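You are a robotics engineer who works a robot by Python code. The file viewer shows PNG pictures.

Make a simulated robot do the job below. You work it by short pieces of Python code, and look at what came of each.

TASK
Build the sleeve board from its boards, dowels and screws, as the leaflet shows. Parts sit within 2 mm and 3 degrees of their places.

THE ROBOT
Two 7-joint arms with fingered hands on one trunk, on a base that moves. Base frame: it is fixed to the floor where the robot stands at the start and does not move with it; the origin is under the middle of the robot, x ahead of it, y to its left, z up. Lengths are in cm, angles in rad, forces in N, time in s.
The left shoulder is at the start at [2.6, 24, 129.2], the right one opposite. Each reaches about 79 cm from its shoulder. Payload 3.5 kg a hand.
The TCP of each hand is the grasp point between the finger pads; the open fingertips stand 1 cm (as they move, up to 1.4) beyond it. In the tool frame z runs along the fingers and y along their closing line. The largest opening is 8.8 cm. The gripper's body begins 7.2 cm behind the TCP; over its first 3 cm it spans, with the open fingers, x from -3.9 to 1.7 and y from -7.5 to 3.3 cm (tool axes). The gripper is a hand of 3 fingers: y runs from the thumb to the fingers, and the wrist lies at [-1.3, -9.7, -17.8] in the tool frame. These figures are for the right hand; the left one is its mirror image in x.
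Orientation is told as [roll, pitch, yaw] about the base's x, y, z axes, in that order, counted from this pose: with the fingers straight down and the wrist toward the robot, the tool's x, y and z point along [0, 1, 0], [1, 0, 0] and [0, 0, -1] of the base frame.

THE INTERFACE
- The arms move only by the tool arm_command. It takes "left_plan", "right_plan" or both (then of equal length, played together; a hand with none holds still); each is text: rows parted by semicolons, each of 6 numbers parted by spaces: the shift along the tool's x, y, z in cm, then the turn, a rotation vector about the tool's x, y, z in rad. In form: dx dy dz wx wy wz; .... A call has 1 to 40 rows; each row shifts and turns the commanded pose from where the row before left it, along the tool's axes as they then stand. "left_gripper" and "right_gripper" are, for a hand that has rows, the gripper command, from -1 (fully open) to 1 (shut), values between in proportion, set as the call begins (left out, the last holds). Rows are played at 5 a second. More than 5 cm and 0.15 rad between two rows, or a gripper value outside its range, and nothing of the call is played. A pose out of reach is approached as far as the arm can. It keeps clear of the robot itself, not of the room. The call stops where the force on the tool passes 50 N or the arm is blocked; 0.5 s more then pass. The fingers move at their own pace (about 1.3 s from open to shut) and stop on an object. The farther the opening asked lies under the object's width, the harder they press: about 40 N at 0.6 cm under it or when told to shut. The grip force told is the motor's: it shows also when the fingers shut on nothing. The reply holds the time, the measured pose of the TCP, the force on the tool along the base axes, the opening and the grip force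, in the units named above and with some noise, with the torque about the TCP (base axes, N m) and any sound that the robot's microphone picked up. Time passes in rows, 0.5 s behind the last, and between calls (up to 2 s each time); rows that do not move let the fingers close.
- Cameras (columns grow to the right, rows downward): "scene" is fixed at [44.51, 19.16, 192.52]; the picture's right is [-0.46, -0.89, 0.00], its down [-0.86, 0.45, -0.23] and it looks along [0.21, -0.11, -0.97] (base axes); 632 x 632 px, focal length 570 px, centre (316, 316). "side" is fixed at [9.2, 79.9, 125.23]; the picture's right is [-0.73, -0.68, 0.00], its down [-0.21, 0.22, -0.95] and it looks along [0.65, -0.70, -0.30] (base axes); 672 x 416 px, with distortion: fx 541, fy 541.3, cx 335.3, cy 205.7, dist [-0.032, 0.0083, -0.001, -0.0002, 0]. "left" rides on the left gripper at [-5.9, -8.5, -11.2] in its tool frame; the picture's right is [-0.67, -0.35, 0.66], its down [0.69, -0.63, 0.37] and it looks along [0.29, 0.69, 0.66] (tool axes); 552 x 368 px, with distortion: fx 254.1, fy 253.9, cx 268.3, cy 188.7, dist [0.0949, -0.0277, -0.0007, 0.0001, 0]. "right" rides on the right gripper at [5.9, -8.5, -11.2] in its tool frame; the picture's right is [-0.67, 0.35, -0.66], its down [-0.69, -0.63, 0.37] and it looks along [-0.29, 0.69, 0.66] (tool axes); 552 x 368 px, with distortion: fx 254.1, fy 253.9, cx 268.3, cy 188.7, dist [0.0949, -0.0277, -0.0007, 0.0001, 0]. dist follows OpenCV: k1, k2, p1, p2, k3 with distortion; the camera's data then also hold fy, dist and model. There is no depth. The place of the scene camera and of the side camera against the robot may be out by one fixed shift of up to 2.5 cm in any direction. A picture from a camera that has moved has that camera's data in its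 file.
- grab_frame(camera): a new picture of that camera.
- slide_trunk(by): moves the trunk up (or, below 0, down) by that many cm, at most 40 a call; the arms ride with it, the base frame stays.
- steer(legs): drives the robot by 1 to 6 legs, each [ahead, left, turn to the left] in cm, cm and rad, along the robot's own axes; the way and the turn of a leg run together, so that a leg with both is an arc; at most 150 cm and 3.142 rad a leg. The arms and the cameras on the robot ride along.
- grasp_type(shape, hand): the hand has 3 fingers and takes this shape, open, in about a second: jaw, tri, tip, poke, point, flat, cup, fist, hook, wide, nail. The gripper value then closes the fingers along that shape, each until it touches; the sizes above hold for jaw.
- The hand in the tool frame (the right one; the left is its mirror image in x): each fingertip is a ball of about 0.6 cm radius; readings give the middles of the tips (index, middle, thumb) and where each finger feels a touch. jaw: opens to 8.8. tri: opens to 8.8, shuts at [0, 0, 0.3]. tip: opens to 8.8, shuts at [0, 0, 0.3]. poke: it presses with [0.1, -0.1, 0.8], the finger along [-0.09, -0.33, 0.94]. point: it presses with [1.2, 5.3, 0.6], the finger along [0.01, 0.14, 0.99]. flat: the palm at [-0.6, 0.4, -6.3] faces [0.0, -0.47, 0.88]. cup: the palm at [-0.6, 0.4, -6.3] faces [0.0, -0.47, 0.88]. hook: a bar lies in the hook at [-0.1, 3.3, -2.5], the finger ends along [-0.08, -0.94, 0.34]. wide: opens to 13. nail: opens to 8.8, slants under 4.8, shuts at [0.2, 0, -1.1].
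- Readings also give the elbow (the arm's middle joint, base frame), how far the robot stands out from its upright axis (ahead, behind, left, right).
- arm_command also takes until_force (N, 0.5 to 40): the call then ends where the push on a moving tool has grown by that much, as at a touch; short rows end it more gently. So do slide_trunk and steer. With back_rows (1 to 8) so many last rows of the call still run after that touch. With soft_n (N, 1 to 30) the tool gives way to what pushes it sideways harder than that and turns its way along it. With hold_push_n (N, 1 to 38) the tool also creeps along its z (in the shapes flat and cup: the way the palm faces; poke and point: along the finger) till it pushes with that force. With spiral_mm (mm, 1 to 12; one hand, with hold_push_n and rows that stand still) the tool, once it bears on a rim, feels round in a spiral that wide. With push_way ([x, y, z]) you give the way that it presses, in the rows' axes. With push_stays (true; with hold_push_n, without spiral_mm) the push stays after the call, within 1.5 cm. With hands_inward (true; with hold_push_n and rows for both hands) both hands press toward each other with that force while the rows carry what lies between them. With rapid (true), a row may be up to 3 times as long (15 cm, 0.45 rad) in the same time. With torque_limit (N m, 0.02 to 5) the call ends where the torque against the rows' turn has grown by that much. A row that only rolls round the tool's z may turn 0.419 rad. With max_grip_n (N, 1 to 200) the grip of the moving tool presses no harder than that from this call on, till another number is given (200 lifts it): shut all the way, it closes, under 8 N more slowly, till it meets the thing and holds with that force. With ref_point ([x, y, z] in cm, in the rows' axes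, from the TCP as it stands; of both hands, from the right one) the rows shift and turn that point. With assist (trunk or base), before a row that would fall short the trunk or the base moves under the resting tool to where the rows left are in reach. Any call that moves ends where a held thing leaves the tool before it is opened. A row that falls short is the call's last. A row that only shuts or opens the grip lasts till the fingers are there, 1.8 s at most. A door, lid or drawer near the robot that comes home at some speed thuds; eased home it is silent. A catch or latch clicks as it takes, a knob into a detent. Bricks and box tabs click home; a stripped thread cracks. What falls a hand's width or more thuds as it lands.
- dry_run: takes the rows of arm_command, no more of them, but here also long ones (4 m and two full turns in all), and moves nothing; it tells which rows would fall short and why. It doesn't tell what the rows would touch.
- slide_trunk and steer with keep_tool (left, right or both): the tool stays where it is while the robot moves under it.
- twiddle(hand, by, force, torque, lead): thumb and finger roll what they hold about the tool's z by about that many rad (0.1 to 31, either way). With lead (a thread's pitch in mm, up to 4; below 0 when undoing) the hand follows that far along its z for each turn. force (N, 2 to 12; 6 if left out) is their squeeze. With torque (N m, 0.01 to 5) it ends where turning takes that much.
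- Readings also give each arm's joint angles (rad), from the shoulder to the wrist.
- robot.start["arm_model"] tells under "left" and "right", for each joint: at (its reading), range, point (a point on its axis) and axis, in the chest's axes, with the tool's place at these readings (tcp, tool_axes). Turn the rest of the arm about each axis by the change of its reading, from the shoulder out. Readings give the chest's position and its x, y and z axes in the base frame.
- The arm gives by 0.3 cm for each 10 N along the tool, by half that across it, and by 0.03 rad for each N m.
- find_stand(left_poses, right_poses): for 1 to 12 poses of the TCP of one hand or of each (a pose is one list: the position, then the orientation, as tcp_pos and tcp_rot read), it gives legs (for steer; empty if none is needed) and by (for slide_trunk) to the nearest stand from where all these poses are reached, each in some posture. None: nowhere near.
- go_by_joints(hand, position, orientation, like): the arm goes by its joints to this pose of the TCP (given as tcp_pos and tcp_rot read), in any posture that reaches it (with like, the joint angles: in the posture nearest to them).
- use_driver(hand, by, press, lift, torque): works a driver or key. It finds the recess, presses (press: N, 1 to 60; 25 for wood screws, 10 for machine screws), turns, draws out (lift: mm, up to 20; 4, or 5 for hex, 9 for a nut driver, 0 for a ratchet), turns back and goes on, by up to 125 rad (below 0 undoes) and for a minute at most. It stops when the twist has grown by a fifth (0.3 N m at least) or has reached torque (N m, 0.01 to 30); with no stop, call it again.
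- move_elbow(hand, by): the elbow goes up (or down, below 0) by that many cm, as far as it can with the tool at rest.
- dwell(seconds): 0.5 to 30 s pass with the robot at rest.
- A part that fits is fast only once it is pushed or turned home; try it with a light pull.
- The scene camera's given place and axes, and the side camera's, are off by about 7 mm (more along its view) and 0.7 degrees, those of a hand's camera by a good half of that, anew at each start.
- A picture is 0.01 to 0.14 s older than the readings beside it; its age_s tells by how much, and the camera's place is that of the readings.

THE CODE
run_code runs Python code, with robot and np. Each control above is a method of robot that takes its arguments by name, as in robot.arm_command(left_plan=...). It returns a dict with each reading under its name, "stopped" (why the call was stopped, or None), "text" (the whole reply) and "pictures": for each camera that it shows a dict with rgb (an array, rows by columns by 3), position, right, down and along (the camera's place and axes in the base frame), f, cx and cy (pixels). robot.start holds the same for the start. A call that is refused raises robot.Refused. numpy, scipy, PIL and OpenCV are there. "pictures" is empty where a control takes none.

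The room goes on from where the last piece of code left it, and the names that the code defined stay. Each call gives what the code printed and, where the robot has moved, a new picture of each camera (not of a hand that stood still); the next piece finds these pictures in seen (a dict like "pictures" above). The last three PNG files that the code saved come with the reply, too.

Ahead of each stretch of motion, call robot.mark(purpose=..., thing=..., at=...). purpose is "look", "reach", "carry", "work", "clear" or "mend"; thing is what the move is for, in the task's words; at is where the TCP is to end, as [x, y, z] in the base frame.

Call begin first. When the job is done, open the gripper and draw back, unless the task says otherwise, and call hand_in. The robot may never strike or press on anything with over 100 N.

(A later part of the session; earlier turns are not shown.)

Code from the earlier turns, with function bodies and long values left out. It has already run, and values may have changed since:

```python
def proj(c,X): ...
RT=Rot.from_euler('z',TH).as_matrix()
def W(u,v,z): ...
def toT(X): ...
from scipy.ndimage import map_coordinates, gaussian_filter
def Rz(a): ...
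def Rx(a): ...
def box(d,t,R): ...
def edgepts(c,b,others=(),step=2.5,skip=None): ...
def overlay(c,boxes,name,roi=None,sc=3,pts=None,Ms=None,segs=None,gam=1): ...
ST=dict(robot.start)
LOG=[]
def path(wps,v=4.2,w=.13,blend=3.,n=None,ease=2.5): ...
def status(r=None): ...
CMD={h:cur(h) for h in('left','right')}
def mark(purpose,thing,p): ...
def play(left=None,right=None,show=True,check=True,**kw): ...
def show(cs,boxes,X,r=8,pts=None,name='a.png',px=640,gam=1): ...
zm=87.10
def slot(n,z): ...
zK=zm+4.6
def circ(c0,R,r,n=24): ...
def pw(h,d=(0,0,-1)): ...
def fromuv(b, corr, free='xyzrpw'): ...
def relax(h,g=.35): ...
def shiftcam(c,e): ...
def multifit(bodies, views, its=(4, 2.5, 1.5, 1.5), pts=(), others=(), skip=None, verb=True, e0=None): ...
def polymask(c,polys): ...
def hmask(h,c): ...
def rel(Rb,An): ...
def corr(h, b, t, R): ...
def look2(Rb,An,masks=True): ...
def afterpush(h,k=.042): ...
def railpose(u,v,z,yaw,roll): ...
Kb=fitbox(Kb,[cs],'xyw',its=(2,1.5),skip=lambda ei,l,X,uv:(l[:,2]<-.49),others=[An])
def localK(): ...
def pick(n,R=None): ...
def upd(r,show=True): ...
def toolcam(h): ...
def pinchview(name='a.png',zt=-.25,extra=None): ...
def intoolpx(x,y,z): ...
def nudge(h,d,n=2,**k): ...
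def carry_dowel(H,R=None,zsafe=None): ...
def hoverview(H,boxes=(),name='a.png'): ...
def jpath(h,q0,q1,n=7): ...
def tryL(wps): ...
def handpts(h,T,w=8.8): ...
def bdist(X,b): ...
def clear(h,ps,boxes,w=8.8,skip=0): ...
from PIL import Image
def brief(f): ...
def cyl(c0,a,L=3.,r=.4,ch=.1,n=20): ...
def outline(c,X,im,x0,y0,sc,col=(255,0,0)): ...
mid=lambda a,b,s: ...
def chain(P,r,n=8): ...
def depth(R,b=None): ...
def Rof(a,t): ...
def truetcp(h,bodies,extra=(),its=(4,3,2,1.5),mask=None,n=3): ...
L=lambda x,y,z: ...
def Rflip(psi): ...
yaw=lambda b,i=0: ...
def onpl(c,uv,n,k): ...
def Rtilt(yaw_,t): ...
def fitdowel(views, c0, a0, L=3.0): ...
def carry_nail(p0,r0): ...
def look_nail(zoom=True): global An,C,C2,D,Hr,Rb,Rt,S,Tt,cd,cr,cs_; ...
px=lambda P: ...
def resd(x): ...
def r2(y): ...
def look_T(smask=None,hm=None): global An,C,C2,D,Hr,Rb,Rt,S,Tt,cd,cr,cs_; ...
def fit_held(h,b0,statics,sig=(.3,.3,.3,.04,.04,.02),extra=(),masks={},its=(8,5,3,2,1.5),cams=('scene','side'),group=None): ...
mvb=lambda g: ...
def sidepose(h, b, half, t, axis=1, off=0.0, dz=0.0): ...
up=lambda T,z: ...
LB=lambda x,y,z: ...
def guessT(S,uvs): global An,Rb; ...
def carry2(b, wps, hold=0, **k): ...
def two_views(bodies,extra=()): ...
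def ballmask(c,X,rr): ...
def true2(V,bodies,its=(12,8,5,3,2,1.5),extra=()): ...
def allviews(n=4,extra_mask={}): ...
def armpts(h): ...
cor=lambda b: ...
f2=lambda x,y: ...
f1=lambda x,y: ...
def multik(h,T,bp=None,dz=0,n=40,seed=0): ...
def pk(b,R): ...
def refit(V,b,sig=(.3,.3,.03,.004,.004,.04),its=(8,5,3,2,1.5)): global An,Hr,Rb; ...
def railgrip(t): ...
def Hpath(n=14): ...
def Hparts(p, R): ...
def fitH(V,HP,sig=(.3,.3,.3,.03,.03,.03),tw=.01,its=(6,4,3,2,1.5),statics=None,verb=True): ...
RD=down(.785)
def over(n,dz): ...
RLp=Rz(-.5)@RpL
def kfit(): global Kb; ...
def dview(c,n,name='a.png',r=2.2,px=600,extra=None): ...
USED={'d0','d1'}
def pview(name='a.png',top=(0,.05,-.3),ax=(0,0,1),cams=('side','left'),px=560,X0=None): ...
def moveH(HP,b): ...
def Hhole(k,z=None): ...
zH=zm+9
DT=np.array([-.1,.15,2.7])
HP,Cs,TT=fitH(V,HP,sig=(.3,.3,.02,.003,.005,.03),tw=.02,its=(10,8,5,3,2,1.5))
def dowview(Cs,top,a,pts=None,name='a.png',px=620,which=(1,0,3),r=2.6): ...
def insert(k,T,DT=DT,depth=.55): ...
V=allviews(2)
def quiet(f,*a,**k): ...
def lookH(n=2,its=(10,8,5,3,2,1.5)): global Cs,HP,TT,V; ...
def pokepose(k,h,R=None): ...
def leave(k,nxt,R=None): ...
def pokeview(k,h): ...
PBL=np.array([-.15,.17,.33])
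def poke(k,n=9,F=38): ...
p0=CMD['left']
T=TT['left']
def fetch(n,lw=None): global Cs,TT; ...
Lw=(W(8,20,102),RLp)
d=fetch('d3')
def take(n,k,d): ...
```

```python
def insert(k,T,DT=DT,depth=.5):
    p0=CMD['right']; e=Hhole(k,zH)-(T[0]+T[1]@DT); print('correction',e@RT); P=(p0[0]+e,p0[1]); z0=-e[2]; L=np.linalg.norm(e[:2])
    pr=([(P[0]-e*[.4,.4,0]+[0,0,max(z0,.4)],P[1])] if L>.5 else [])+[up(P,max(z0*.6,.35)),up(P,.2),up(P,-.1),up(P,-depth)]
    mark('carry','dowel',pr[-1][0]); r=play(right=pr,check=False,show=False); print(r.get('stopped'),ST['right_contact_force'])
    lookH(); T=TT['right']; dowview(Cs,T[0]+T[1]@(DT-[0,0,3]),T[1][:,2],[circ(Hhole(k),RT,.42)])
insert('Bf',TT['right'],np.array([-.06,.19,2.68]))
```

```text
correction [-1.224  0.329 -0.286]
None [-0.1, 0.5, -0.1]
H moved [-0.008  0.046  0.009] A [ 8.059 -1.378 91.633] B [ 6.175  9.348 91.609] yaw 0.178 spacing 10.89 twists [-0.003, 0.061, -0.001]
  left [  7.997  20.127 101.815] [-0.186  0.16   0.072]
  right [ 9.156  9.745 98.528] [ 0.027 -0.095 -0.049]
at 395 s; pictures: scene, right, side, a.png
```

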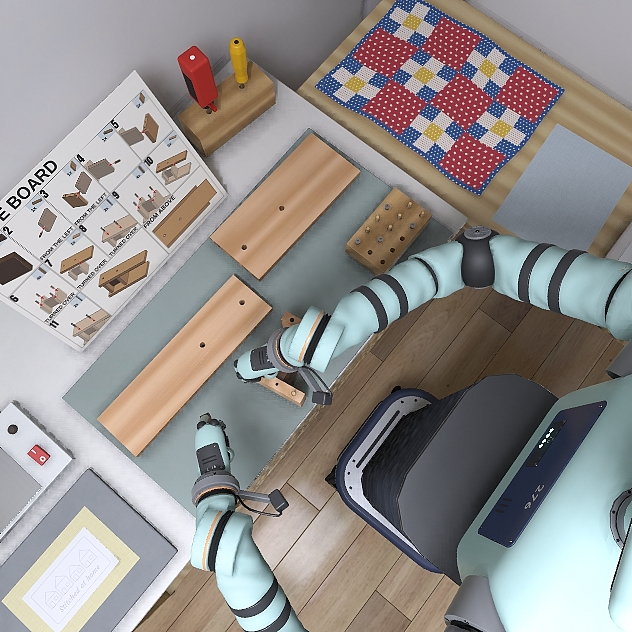

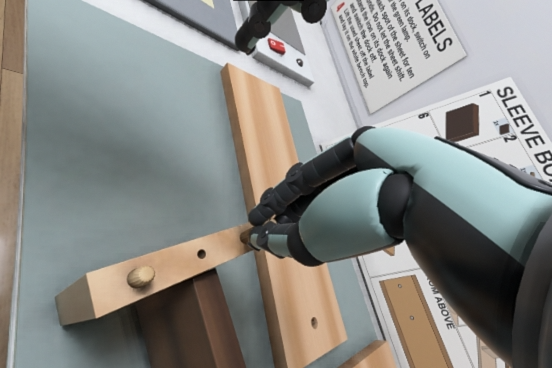

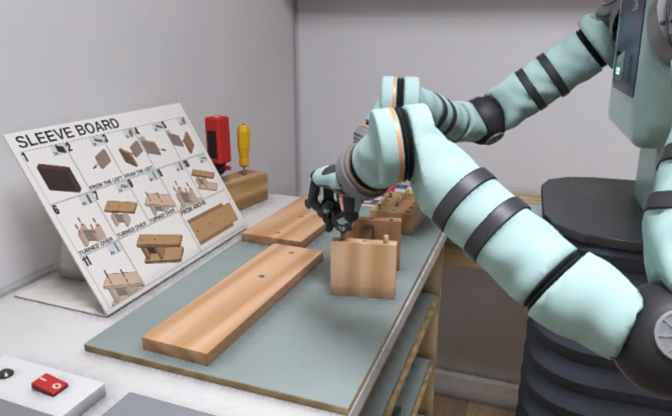

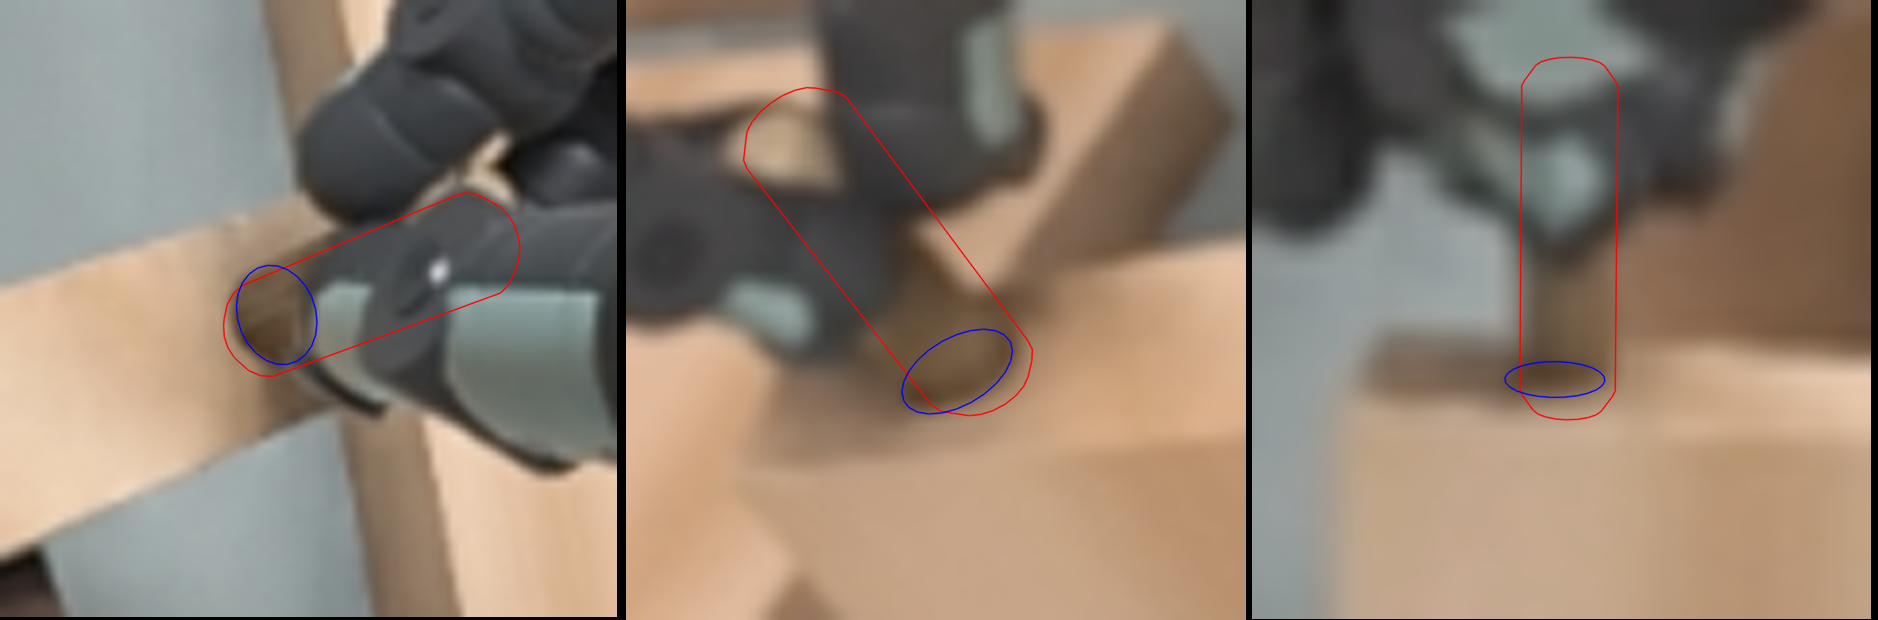

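```python
for h in TT: CMD[h]=(CMD[h][0]+.7*(TT[h][0]-CMD[h][0]),CMD[h][1])
r=leave('Bf','d4'); print(r.get('stopped')); lookH(); TTh=dict(TT); pokeview('Bf',2.62)
```

```text
None
H moved [-0.037 -0.076  0.026] A [ 7.297 -1.526 91.645] B [ 6.83   9.384 91.645] yaw 0.046 spacing 10.92 twists [-0.013, 0.067, -0.002]
  left [  9.314   9.92  100.181] [ 0.046 -0.286 -0.093]
  right [ 12.011 -23.798  95.176] [ 0.022 -0.01   0.012]
ball - hole [-0.655  0.097  3.826]
at 399 s; pictures: scene, right, left, side, a.png
```

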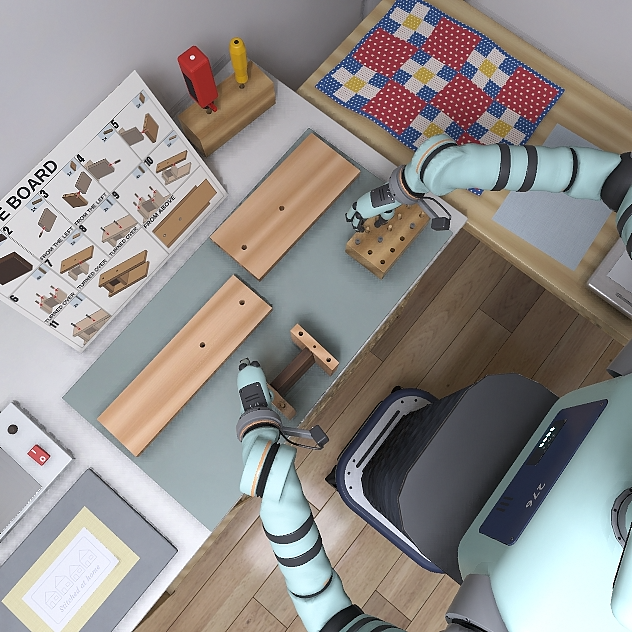

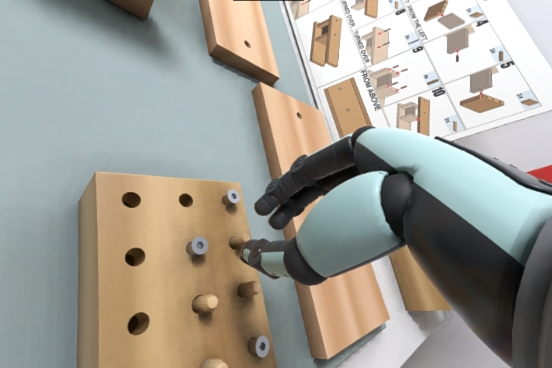

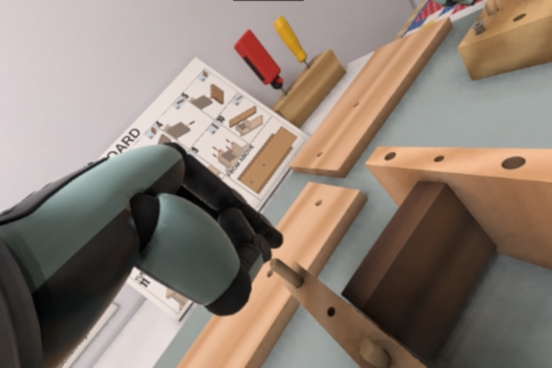

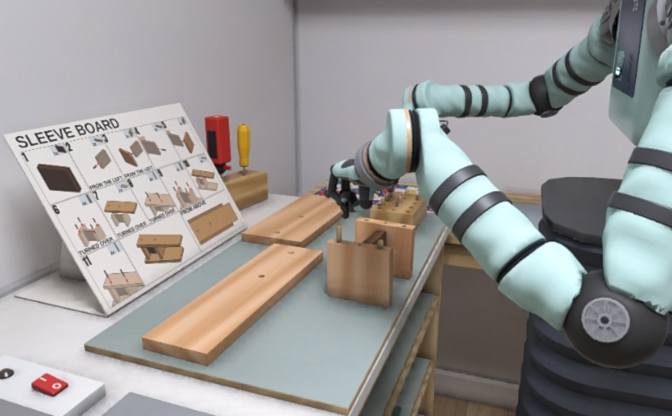

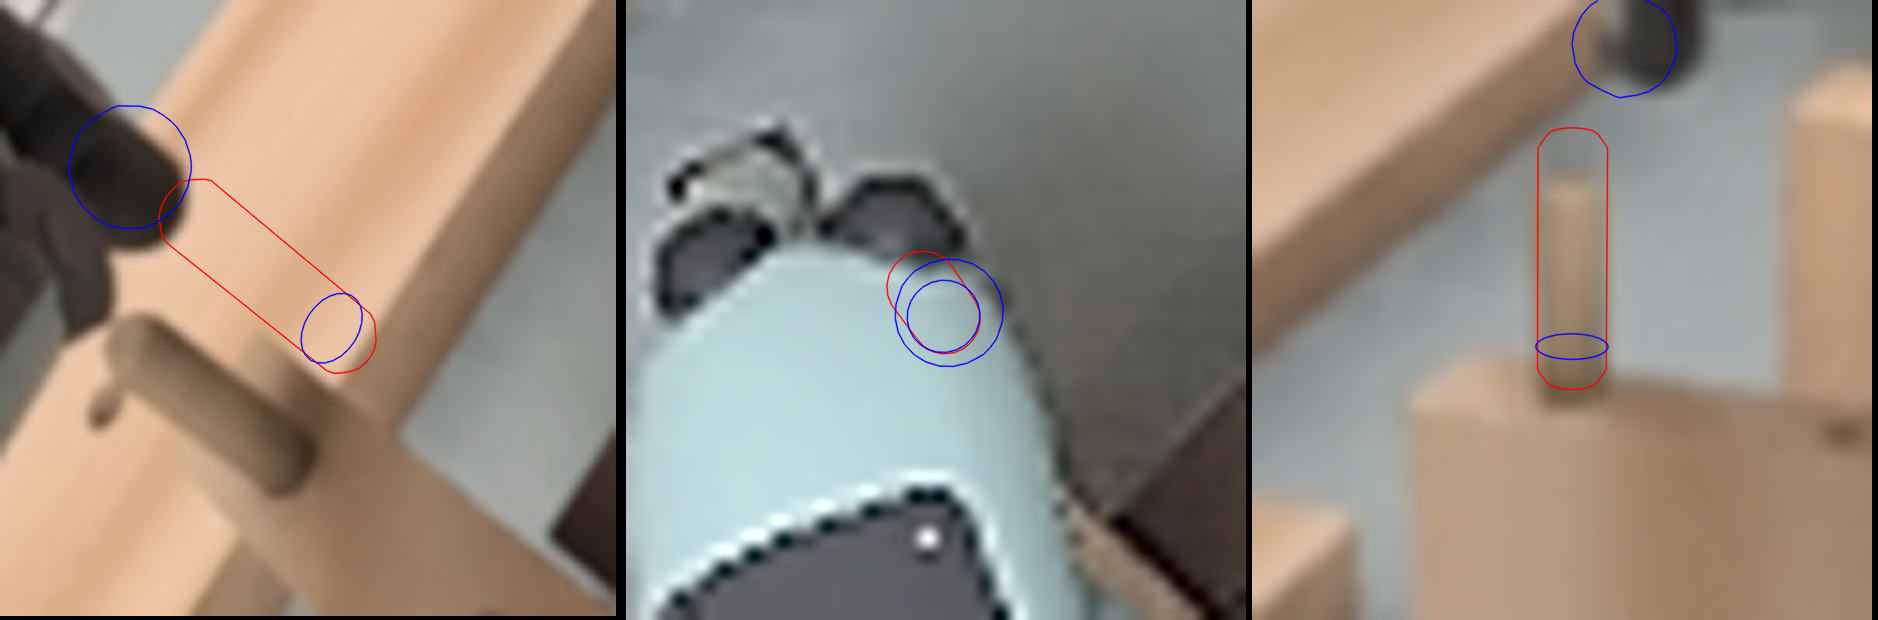

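```python
a=overlay(V['scene'],[],None,roi=(230,300,370,440),sc=5); b=overlay(V['side'],[],None,roi=(300,190,440,330),sc=5)
Image.fromarray(np.concatenate([a,b],1)).save('b.png')
def gridH(V,HP,rng=3.,ry=.35):
    # coarse search of the H's place on the mat by edge strength along its outline
    cams=[V[c] for c in V]; P=[]; l0=HP[1]
    for c in cams:
        I=gaussian_filter(c['rgb'].astype(np.float32),(1,1,0)); gx=np.gradient(I,axis=1); gy=np.gradient(I,axis=0); g=np.minimum(np.sqrt((gx**2+gy**2).sum(2)),14); g[c['mask']]=3; c['g']=g
        X=[b['t']+l@b['R'].T for b in HP for ei,l,uv,nr,gap,inner in edgepts(dict(c,mask=np.zeros_like(c['mask'])),b,HP,step=5)]
        P.append(np.concatenate(X) if X else np.zeros((0,3)))
    def sc(x):
        M=Rz(x[2]); s=0
        for c,X in zip(cams,P):
            if len(X)<5: continue
            uv=proj(c,l0['t']+(X-l0['t'])@M.T+RT@[x[0],x[1],0]).astype(int); H_,W_=c['g'].shape; ok=(uv[:,0]>=0)&(uv[:,0]<W_)&(uv[:,1]>=0)&(uv[:,1]<H_)
            s+=(c['g'][uv[ok,1],uv[ok,0]].sum()+3*(~ok).sum())/len(X)
        return s
    c=sorted([(sc(x),x) for x in[(u,v,a) for u in np.arange(-rng,rng+.01,.3) for v in np.arange(-rng,rng+.01,.3) for a in np.arange(-ry,ry+.01,.05)]])[::-1]
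    x=c[0][1]; print('grid',np.round(x,2),[round(t[0],1) for t in c[:3]],round(sc((0,0,0)),1))
    return moveH(HP,box(l0['d'],l0['t']+RT@[x[0],x[1],0],Rz(x[2])@l0['R']))
HP=Hparts(HP[1]['t']*[1,1,0]+[0,0,zm+4.5],RT@Rz(.04)@Rx(-np.pi/2)); HP[1]['R']=HP[1]['R']@Rz(.06)
import time; t0=time.time(); HP=gridH(V,HP); print(time.time()-t0)
HP,Cs,TT=quiet(fitH,V,HP,sig=(.4,.4,.02,.003,.005,.04),tw=.05,its=(6,4,3,2,1.5))
def sayH():
    print('A',toT(HP[0]['t']),'B',toT(HP[2]['t']),'yaw %.3f'%yaw(HP[0]),'spacing %.2f'%np.linalg.norm(HP[2]['t']-HP[0]['t']),'twists',[round(float(np.arcsin(-b['R'][2,0])),3) for b in HP])
sayH(); show([Cs[0],Cs[2],Cs[3]],HP,HP[1]['t'],r=10,px=520)
```

```text
grid [ 3.   -3.   -0.35] [np.float64(29.9), np.float64(29.1), np.float64(28.7)] 19.2
6.263863563537598
A [ 8.642 -3.853 91.609] B [11.868  6.457 91.62 ] yaw -0.303 spacing 10.80 twists [0.0, 0.06, -0.03]
at 399 s; pictures: b.png, a.png
```

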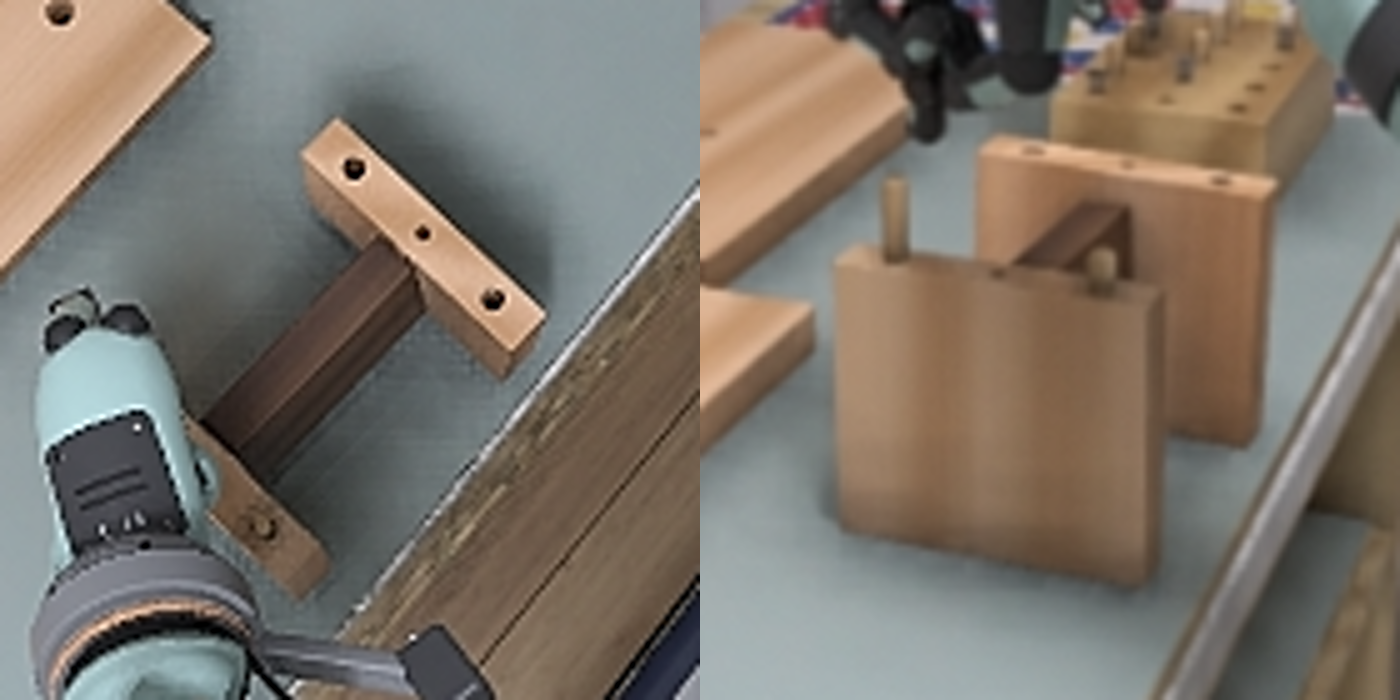

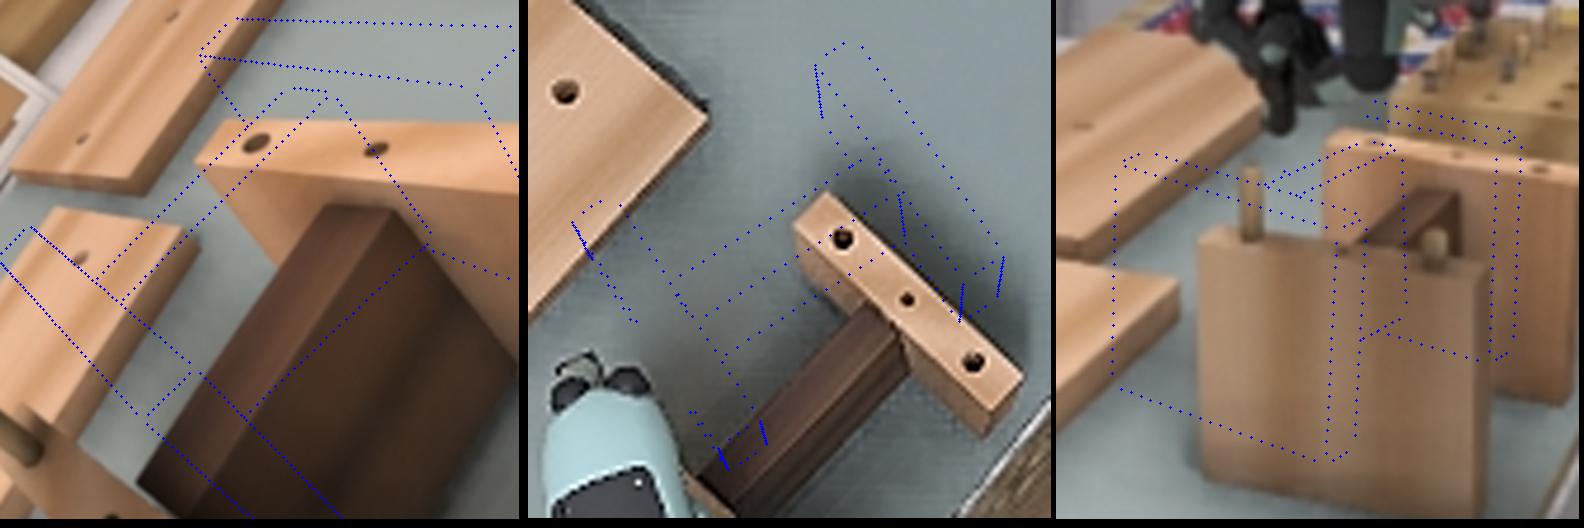

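```python
def Hfrom(corr,tw=.06):
    global HP,Cs,TT
    b=fromuv(box([1.8,7,9],W(6,6,zm+4.5),RT@Rx(-np.pi/2)),[(V[c],l,uv) for c,l,uv in corr],'xyw')
    HP=Hparts(b['t'],b['R']); HP[1]['R']=HP[1]['R']@Rz(tw)
    HP,Cs,TT=quiet(fitH,V,HP,sig=(.4,.4,.02,.003,.005,.04),tw=.05,its=(6,4,3,2,1.5)); sayH()
Hfrom([('scene',[5,-4.5,-6.3],(297.6,323.6)),('scene',[5,-4.5,-4.5],(290.4,331)),('scene',[-5,-4.5,-6.3],(339,363)),('side',[5,-4.5,6.3],(327.2,242.4)),('side',[-5,-4.5,6.3],(389.4,250)),('side',[-5,4.5,6.3],(388.4,307)),('side',[5,4.5,6.3],(328.4,295.6))])
HP,Cs,TT=quiet(fitH,V,HP,sig=(.1,.1,.02,.003,.005,.01),tw=.05,its=(3,2,1.5)); sayH()
show([Cs[0],Cs[2],Cs[3]],HP,HP[1]['t'],r=9,px=620,name='c.png'); pokeview('Bf',2.62)
```

```text
pts rms 0.81
A [ 5.382  0.336 91.717] B [ 6.255 11.137 91.665] yaw -0.082 spacing 10.84 twists [-0.015, 0.073, 0.021]
A [ 5.349  0.35  91.743] B [ 6.206 11.202 91.708] yaw -0.079 spacing 10.89 twists [-0.019, 0.078, 0.024]
ball - hole [-0.209 -1.381  3.853]
at 399 s; pictures: c.png, a.png
```

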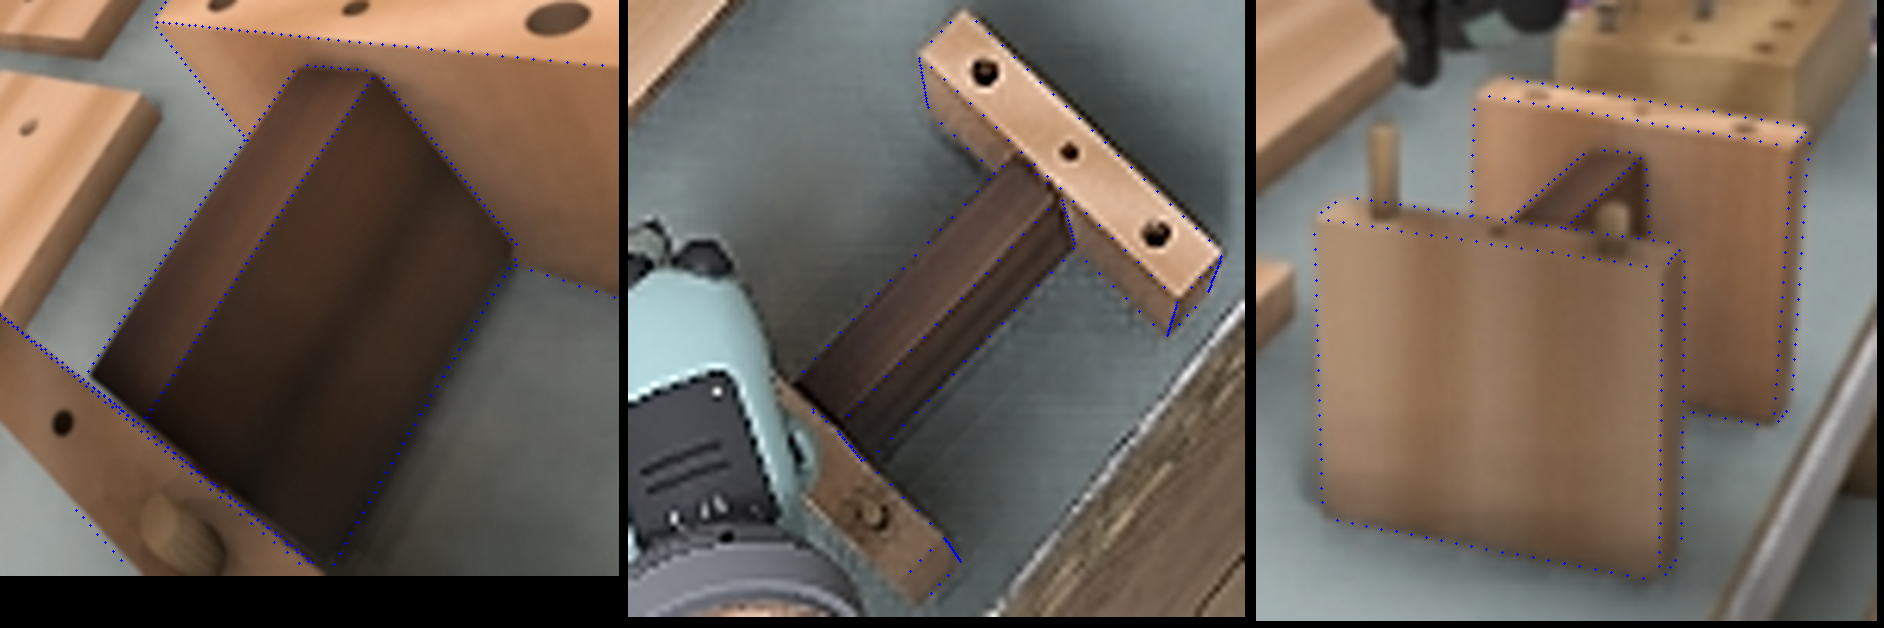

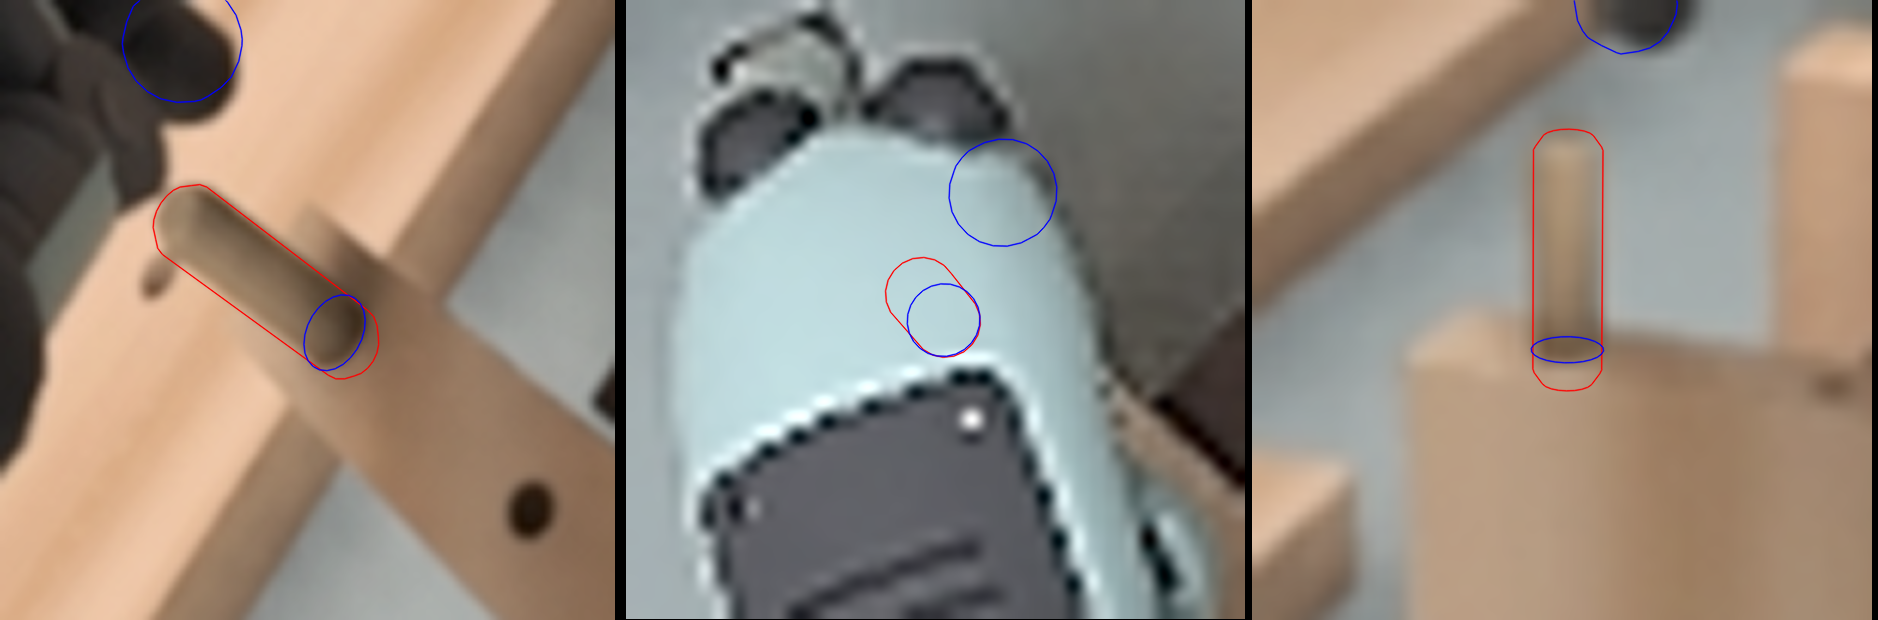

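```python
def lookH(n=2,its=(10,8,5,3,2,1.5)):
    global HP,Cs,TT,V
    V=allviews(n); old=HP[1]['t'].copy()
    base=Hparts((HP[0]['t']+HP[2]['t'])/2*[1,1,0]+[0,0,zm+4.5],RT@Rz(np.arctan2(-((HP[2]['t']-HP[0]['t'])@RT)[0],((HP[2]['t']-HP[0]['t'])@RT)[1]))@Rx(-np.pi/2))
    for b,o in zip(base,HP): b['R']=b['R']@Rz(np.arcsin(-o['R'][2,0]))
    HP,Cs,TT=quiet(fitH,V,base,sig=(.4,.4,.02,.003,.005,.04),tw=.04,its=its)
    print('H moved',(HP[1]['t']-old)@RT,end=' '); sayH()
    for h in TT: print(' ',h,toT(TT[h][0]),(TT[h][0]-CMD[h][0])@RT)
def poke(k,n=13,F=38):
    T=TT['left']; e=Hhole(k,zH)-(T[0]+T[1]@PBL); e[2]=0; p0=CMD['left']; P=(p0[0]+e,p0[1])
    mark('work','dowel',np.r_[P[0][:2],zH+1.9])
    if np.linalg.norm(e)>.35: play(left=[(p0[0]+e*.6,P[1]),up(P,-.2)],check=False,show=False); P=CMD['left']
    s=np.clip((np.arange(n)-2)/6,0,1)
    r=play(left=[(P[0]+RT@[.3*t,-.05*t,0],P[1]) for t in s],hold_push_n=F,push_way=pw('left'),check=False,show=False); print(r.get('stopped'),ST['left_contact_force'],ST.get('left_mean force'),ST['left_fingertips'][0])
    lookH(); T=TT['left']; print('ball above post',(T[0]+T[1]@np.array(ST['left_fingertips'][0]))[2]-zH); pokeview(k,1.05)
for h in TT: CMD[h]=(CMD[h][0]+.7*(TT[h][0]-CMD[h][0]),CMD[h][1])
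poke('Bf')
```

```text
None [-7.3, 2.4, 38.1] [-6.57, 1.36, 34.96] [-0.24, 0.13, 0.28]
H moved [ 0.161 -0.028 -0.099] A [ 5.44   0.361 91.593] B [ 6.452 11.163 91.608] yaw -0.093 spacing 10.85 twists [0.005, 0.121, 0.042]
  left [ 9.43  11.417 97.812] [-0.332  0.133 -2.216]
  right [ 11.538 -23.742  95.379] [-0.473  0.067  0.22 ]
ball above post 1.5063811828504612
ball - hole [-0.344  0.291  1.465]
at 403 s; pictures: scene, left, side, a.png
```

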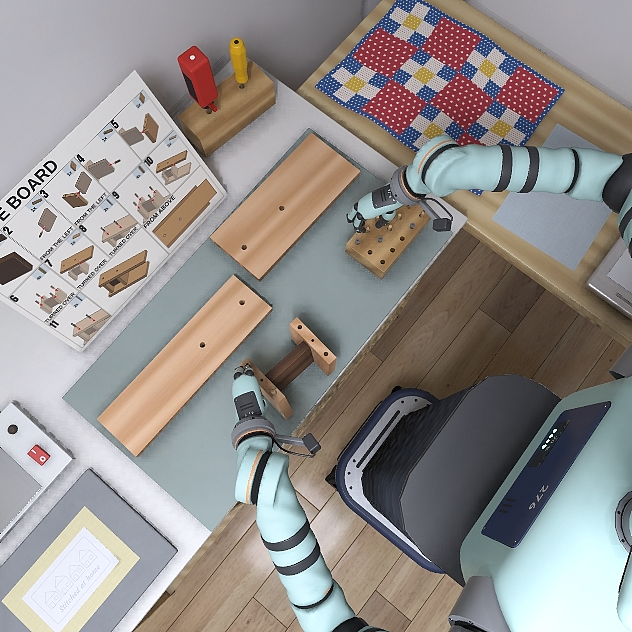

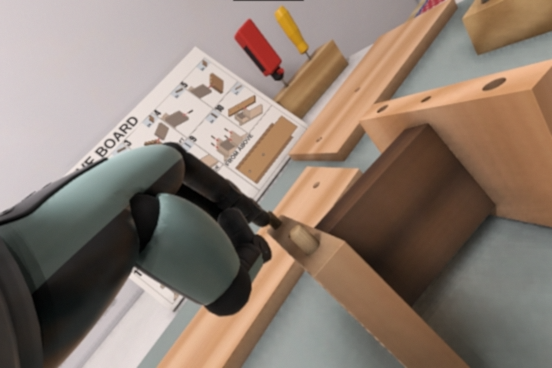

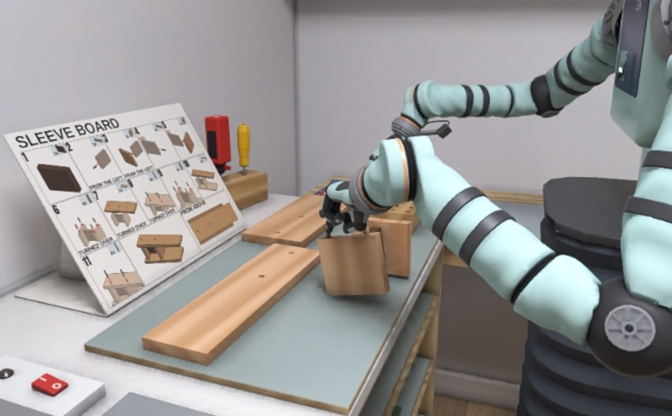

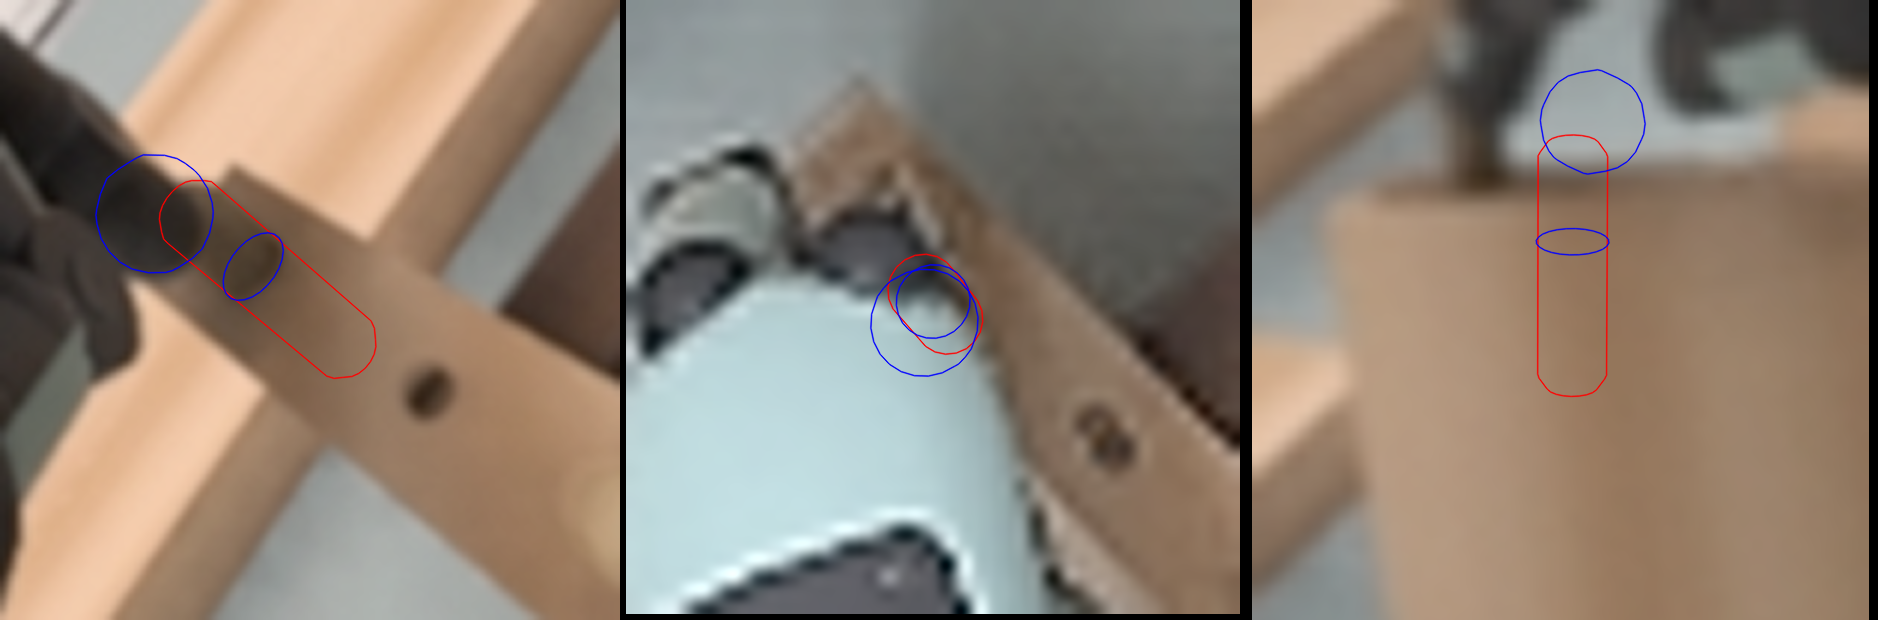

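```python
status(); print(LOG[-1]['text'] if isinstance(LOG[-1],dict) else LOG[-1])
a=overlay(V['scene'],[],None,roi=(230,300,370,440),sc=5); b=overlay(V['side'],[],None,roi=(300,190,440,330),sc=5)
Image.fromarray(np.concatenate([a,b],1)).save('b.png')
```

```text
L [ 9.088 11.306 97.96 ] dcmd [-0.674  0.022 -2.068] [-0.015 -0.012 -0.006] F [-5.8  5.1 38.1] M [-0.18 -0.13 -0.05] w 0.01 0.1
R [ 11.394 -23.882  95.34 ] dcmd [-0.616 -0.073  0.181] [ 0.002 -0.002 -0.004] F [-0.9 -0.4  0.1] M [-0.   -0.01  0.02] w 1.84 0.0
clock: 402.6
left_tcp_pos: [60.14, 22.66, 97.96]
left_tcp_rot: [-0.103, -0.354, -0.085]
left_contact_force: [-7.3, 2.4, 38.1]
left_mean force: [-6.57, 1.36, 34.96]
left_ft_torque: [-0.12, -0.19, -0.05]
left_grip_width: 0.01
left_gripper_force: 0.1
left_shape: poke
left_fingertips: [[-0.24, 0.13, 0.28], [0.86, -0.26, -3.88], [-0.47, -0.35, -3.39]]
left_touch: [[-0.26, 0.33, 0.76], -, -]
left_joint angles: [0.148, 0.36, -0.295, 2.049, 0.841, -1.204, 0.356]
left_elbow: [18.93, 28.56, 101.12]
right_tcp_pos: [76.03, -8.82, 95.34]
right_tcp_rot: [0.0, -0.003, 1.183]
right_contact_force: [-0.7, -0.7, 0.1]
right_mean force: [0.18, -0.24, -0.32]
right_ft_torque: [0.0, -0.01, 0.02]
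right_grip_width: 1.84
right_gripper_force: 0.0
right_shape: tri
right_fingertips: [[0.59, 1.5, 0.43], [-0.67, 1.47, 0.37], [0.08, -1.51, 0.24]]
right_joint angles: [0.471, 0.955, -0.586, 1.782, 1.438, -1.127, 0.15]
right_elbow: [57.37, -41.65, 113.49]
left joints allow a turn about the tool's z of: [4.712, -0.698]
trunk travel left (down, up): [-36.3, 9.1]
robot x, y, heading: [24.45, -5.98, 0.414]
stands out: [50.2, 25.3, 40.3, 54.3]
chest position: [21.93, -6.76, 128.81]
chest axes: [[0.9155, 0.4018, -0.0197], [-0.4019, 0.9157, 0.0004], [0.0183, 0.0075, 0.9998]]
at 403 s; pictures: b.png
```

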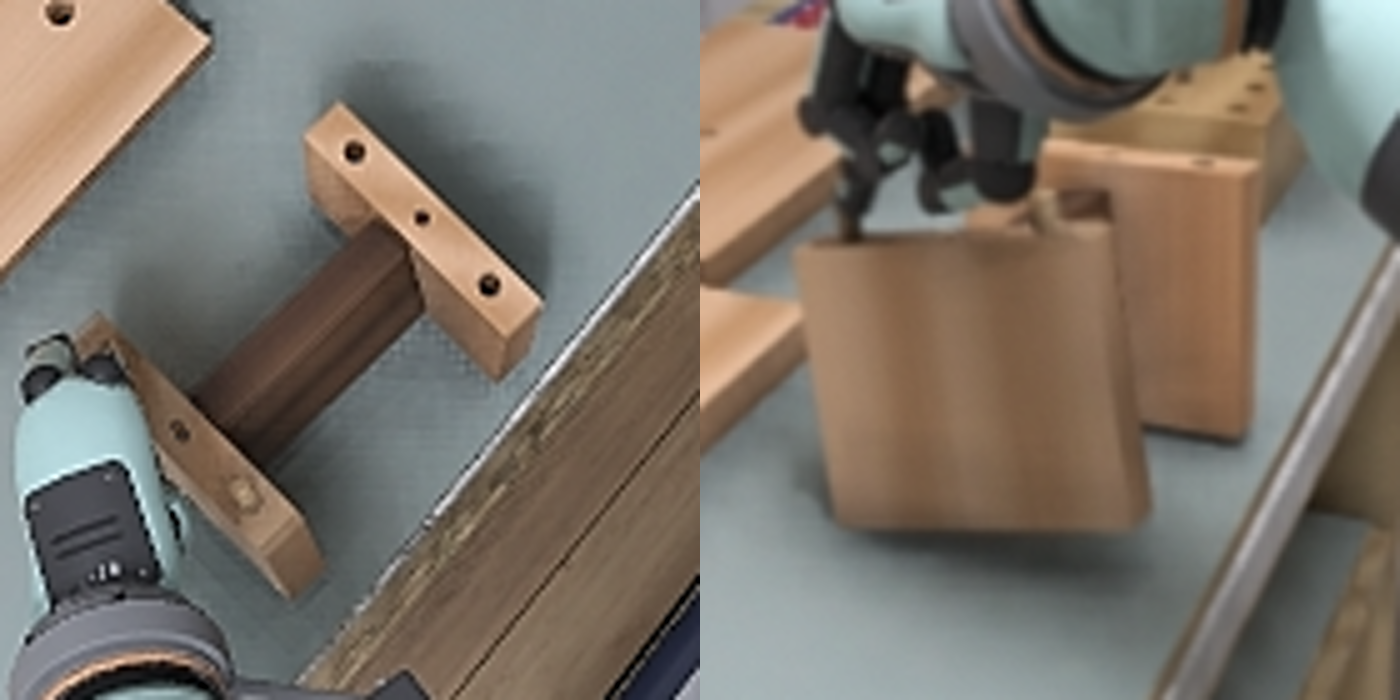

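```python
g=robot.grab_frame(camera='left'); print(g['text'] if 'text' in g else g.keys()); p=g['pictures']['left']; print({k:v for k,v in p.items() if k!='rgb'})
print(V['left']['t'])
```

```text
taken
{'position': array([ 48.27,  18.99, 105.3 ]), 'right': array([-0.202, -0.716, -0.668]), 'down': array([-0.398,  0.683, -0.612]), 'along': array([ 0.895,  0.143, -0.423]), 'f': 254.1, 'cx': 268.3, 'cy': 188.7, 'fy': 253.9, 'dist': array([ 0.095, -0.028, -0.001,  0.   ,  0.   ]), 'model': 'radial', 'age_s': 0.032}
[ 47.502  18.664 106.002]
at 405 s; pictures: none, as the robot has not moved
```

```python
upd(robot.dwell(seconds=.5),False); status(); print(ST.get('left_mean force'),ST.get('left_touch'),ST['chest position'])
V=allviews(2)
a=overlay(V['scene'],[],None,roi=(230,300,370,440),sc=5); b=overlay(V['side'],[],None,roi=(300,190,440,330),sc=5)
Image.fromarray(np.concatenate([a,b],1)).save('b.png')
```

```text
L [ 9.334 11.245 96.91 ] dcmd [-0.428 -0.039 -3.118] [-0.001  0.006 -0.005] F [-5.   1.1 15.5] M [ 0.08  0.14 -0.02] w 0.01 0.0
R [ 11.637 -23.898  95.17 ] dcmd [-0.374 -0.089  0.011] [ 0.002  0.001 -0.004] F [ 0.9 -0.   0.7] M [ 0.01 -0.   -0.04] w 1.84 0.0
[-3.81, -0.85, 14.78] [[-0.09, -0.89, 0.44], None, None] [22.39, -6.65, 128.87]
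at 406 s; pictures: scene, left, side, b.png
```

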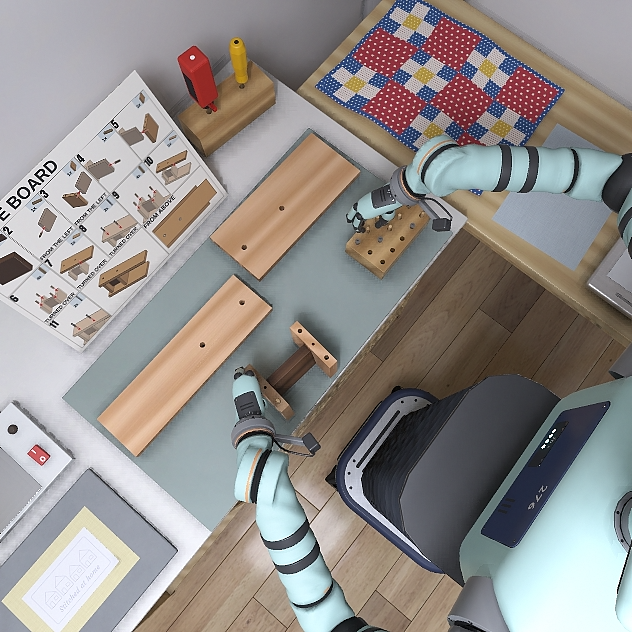

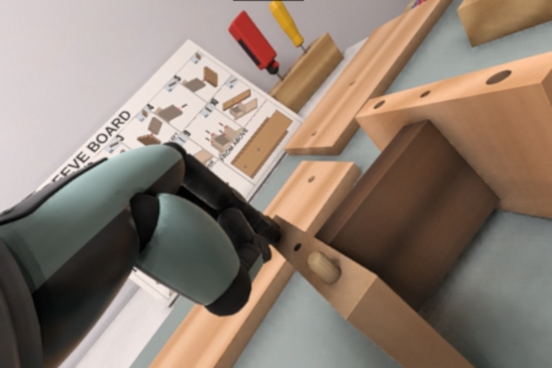

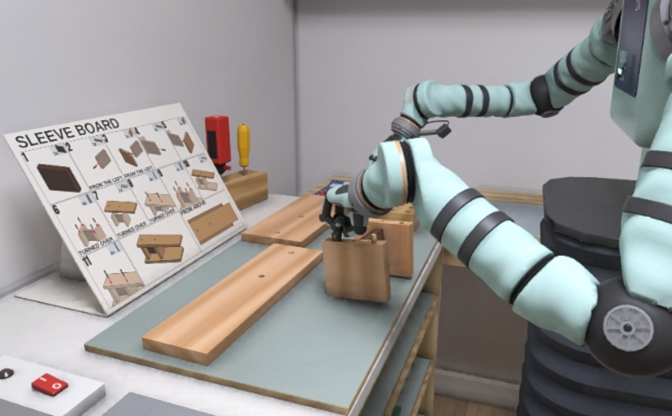

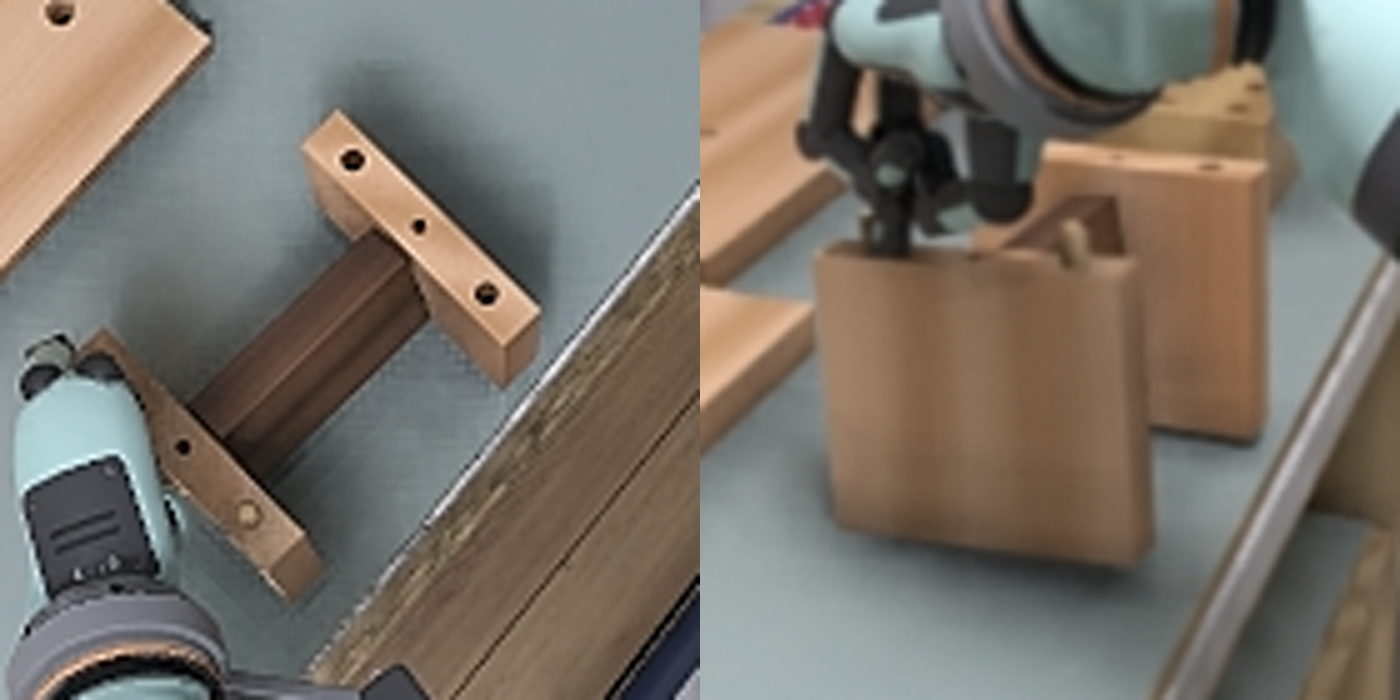

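```python
afterpush('left'); l0=CMD['left']; l1=(l0[0]+RT@[-.8,0,0],l0[1])
CMD['right']=(CMD['right'][0]+RT@[-.17,-.03,.05],CMD['right'][1]); p0=CMD['right']; Pd=over('d4',0)
pr=[p0]*2+path([p0,up(Pd,1.5),Pd],v=.8,blend=.5,ease=1.5); pl=path([l0,l1],n=4)
mark('mend','posts and rail',l1[0]); r=play(left=pl,right=pr,check=False)
V=allviews(2)
a=overlay(V['scene'],[],None,roi=(230,300,370,440),sc=5); b=overlay(V['side'],[],None,roi=(300,190,440,330),sc=5)
Image.fromarray(np.concatenate([a,b],1)).save('b.png')
lookH(); show([Cs[0],Cs[2],Cs[3]],HP,HP[1]['t'],r=9,px=620,name='c.png')
```

```text
L [ 8.774 11.461 96.85 ] dcmd [-0.188  0.177  0.561] [-0.003  0.    -0.002] F [-1.7  3.1 15.2] M [ 0.01 -0.04  0.02] w 0.01 0.1
R [ 12.043 -23.788  92.88 ] dcmd [ 0.054 -0.     0.017] [ 0.001  0.003 -0.004] F [0.8 0.9 0.8] M [-0.02 -0.07  0.02] w 1.84 0.1
  > left_touch: [[-0.02, 0.08, 0.7], -, -]
  > left joints allow a turn about the tool's z of: [4.712, -0.698]
  > right joints allow a turn about the tool's z of: [2.618, -4.189]
H moved [-0.26   0.017 -0.029] A [ 5.042  0.391 91.648] B [ 6.278 11.229 91.585] yaw -0.114 spacing 10.91 twists [0.003, 0.147, 0.005]
  left [ 8.919 11.419 96.74 ] [-0.043  0.135  0.45 ]
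  right [ 12.064 -23.685  92.919] [0.075 0.103 0.056]
at 409 s; pictures: scene, right, left, side, b.png, c.png
```

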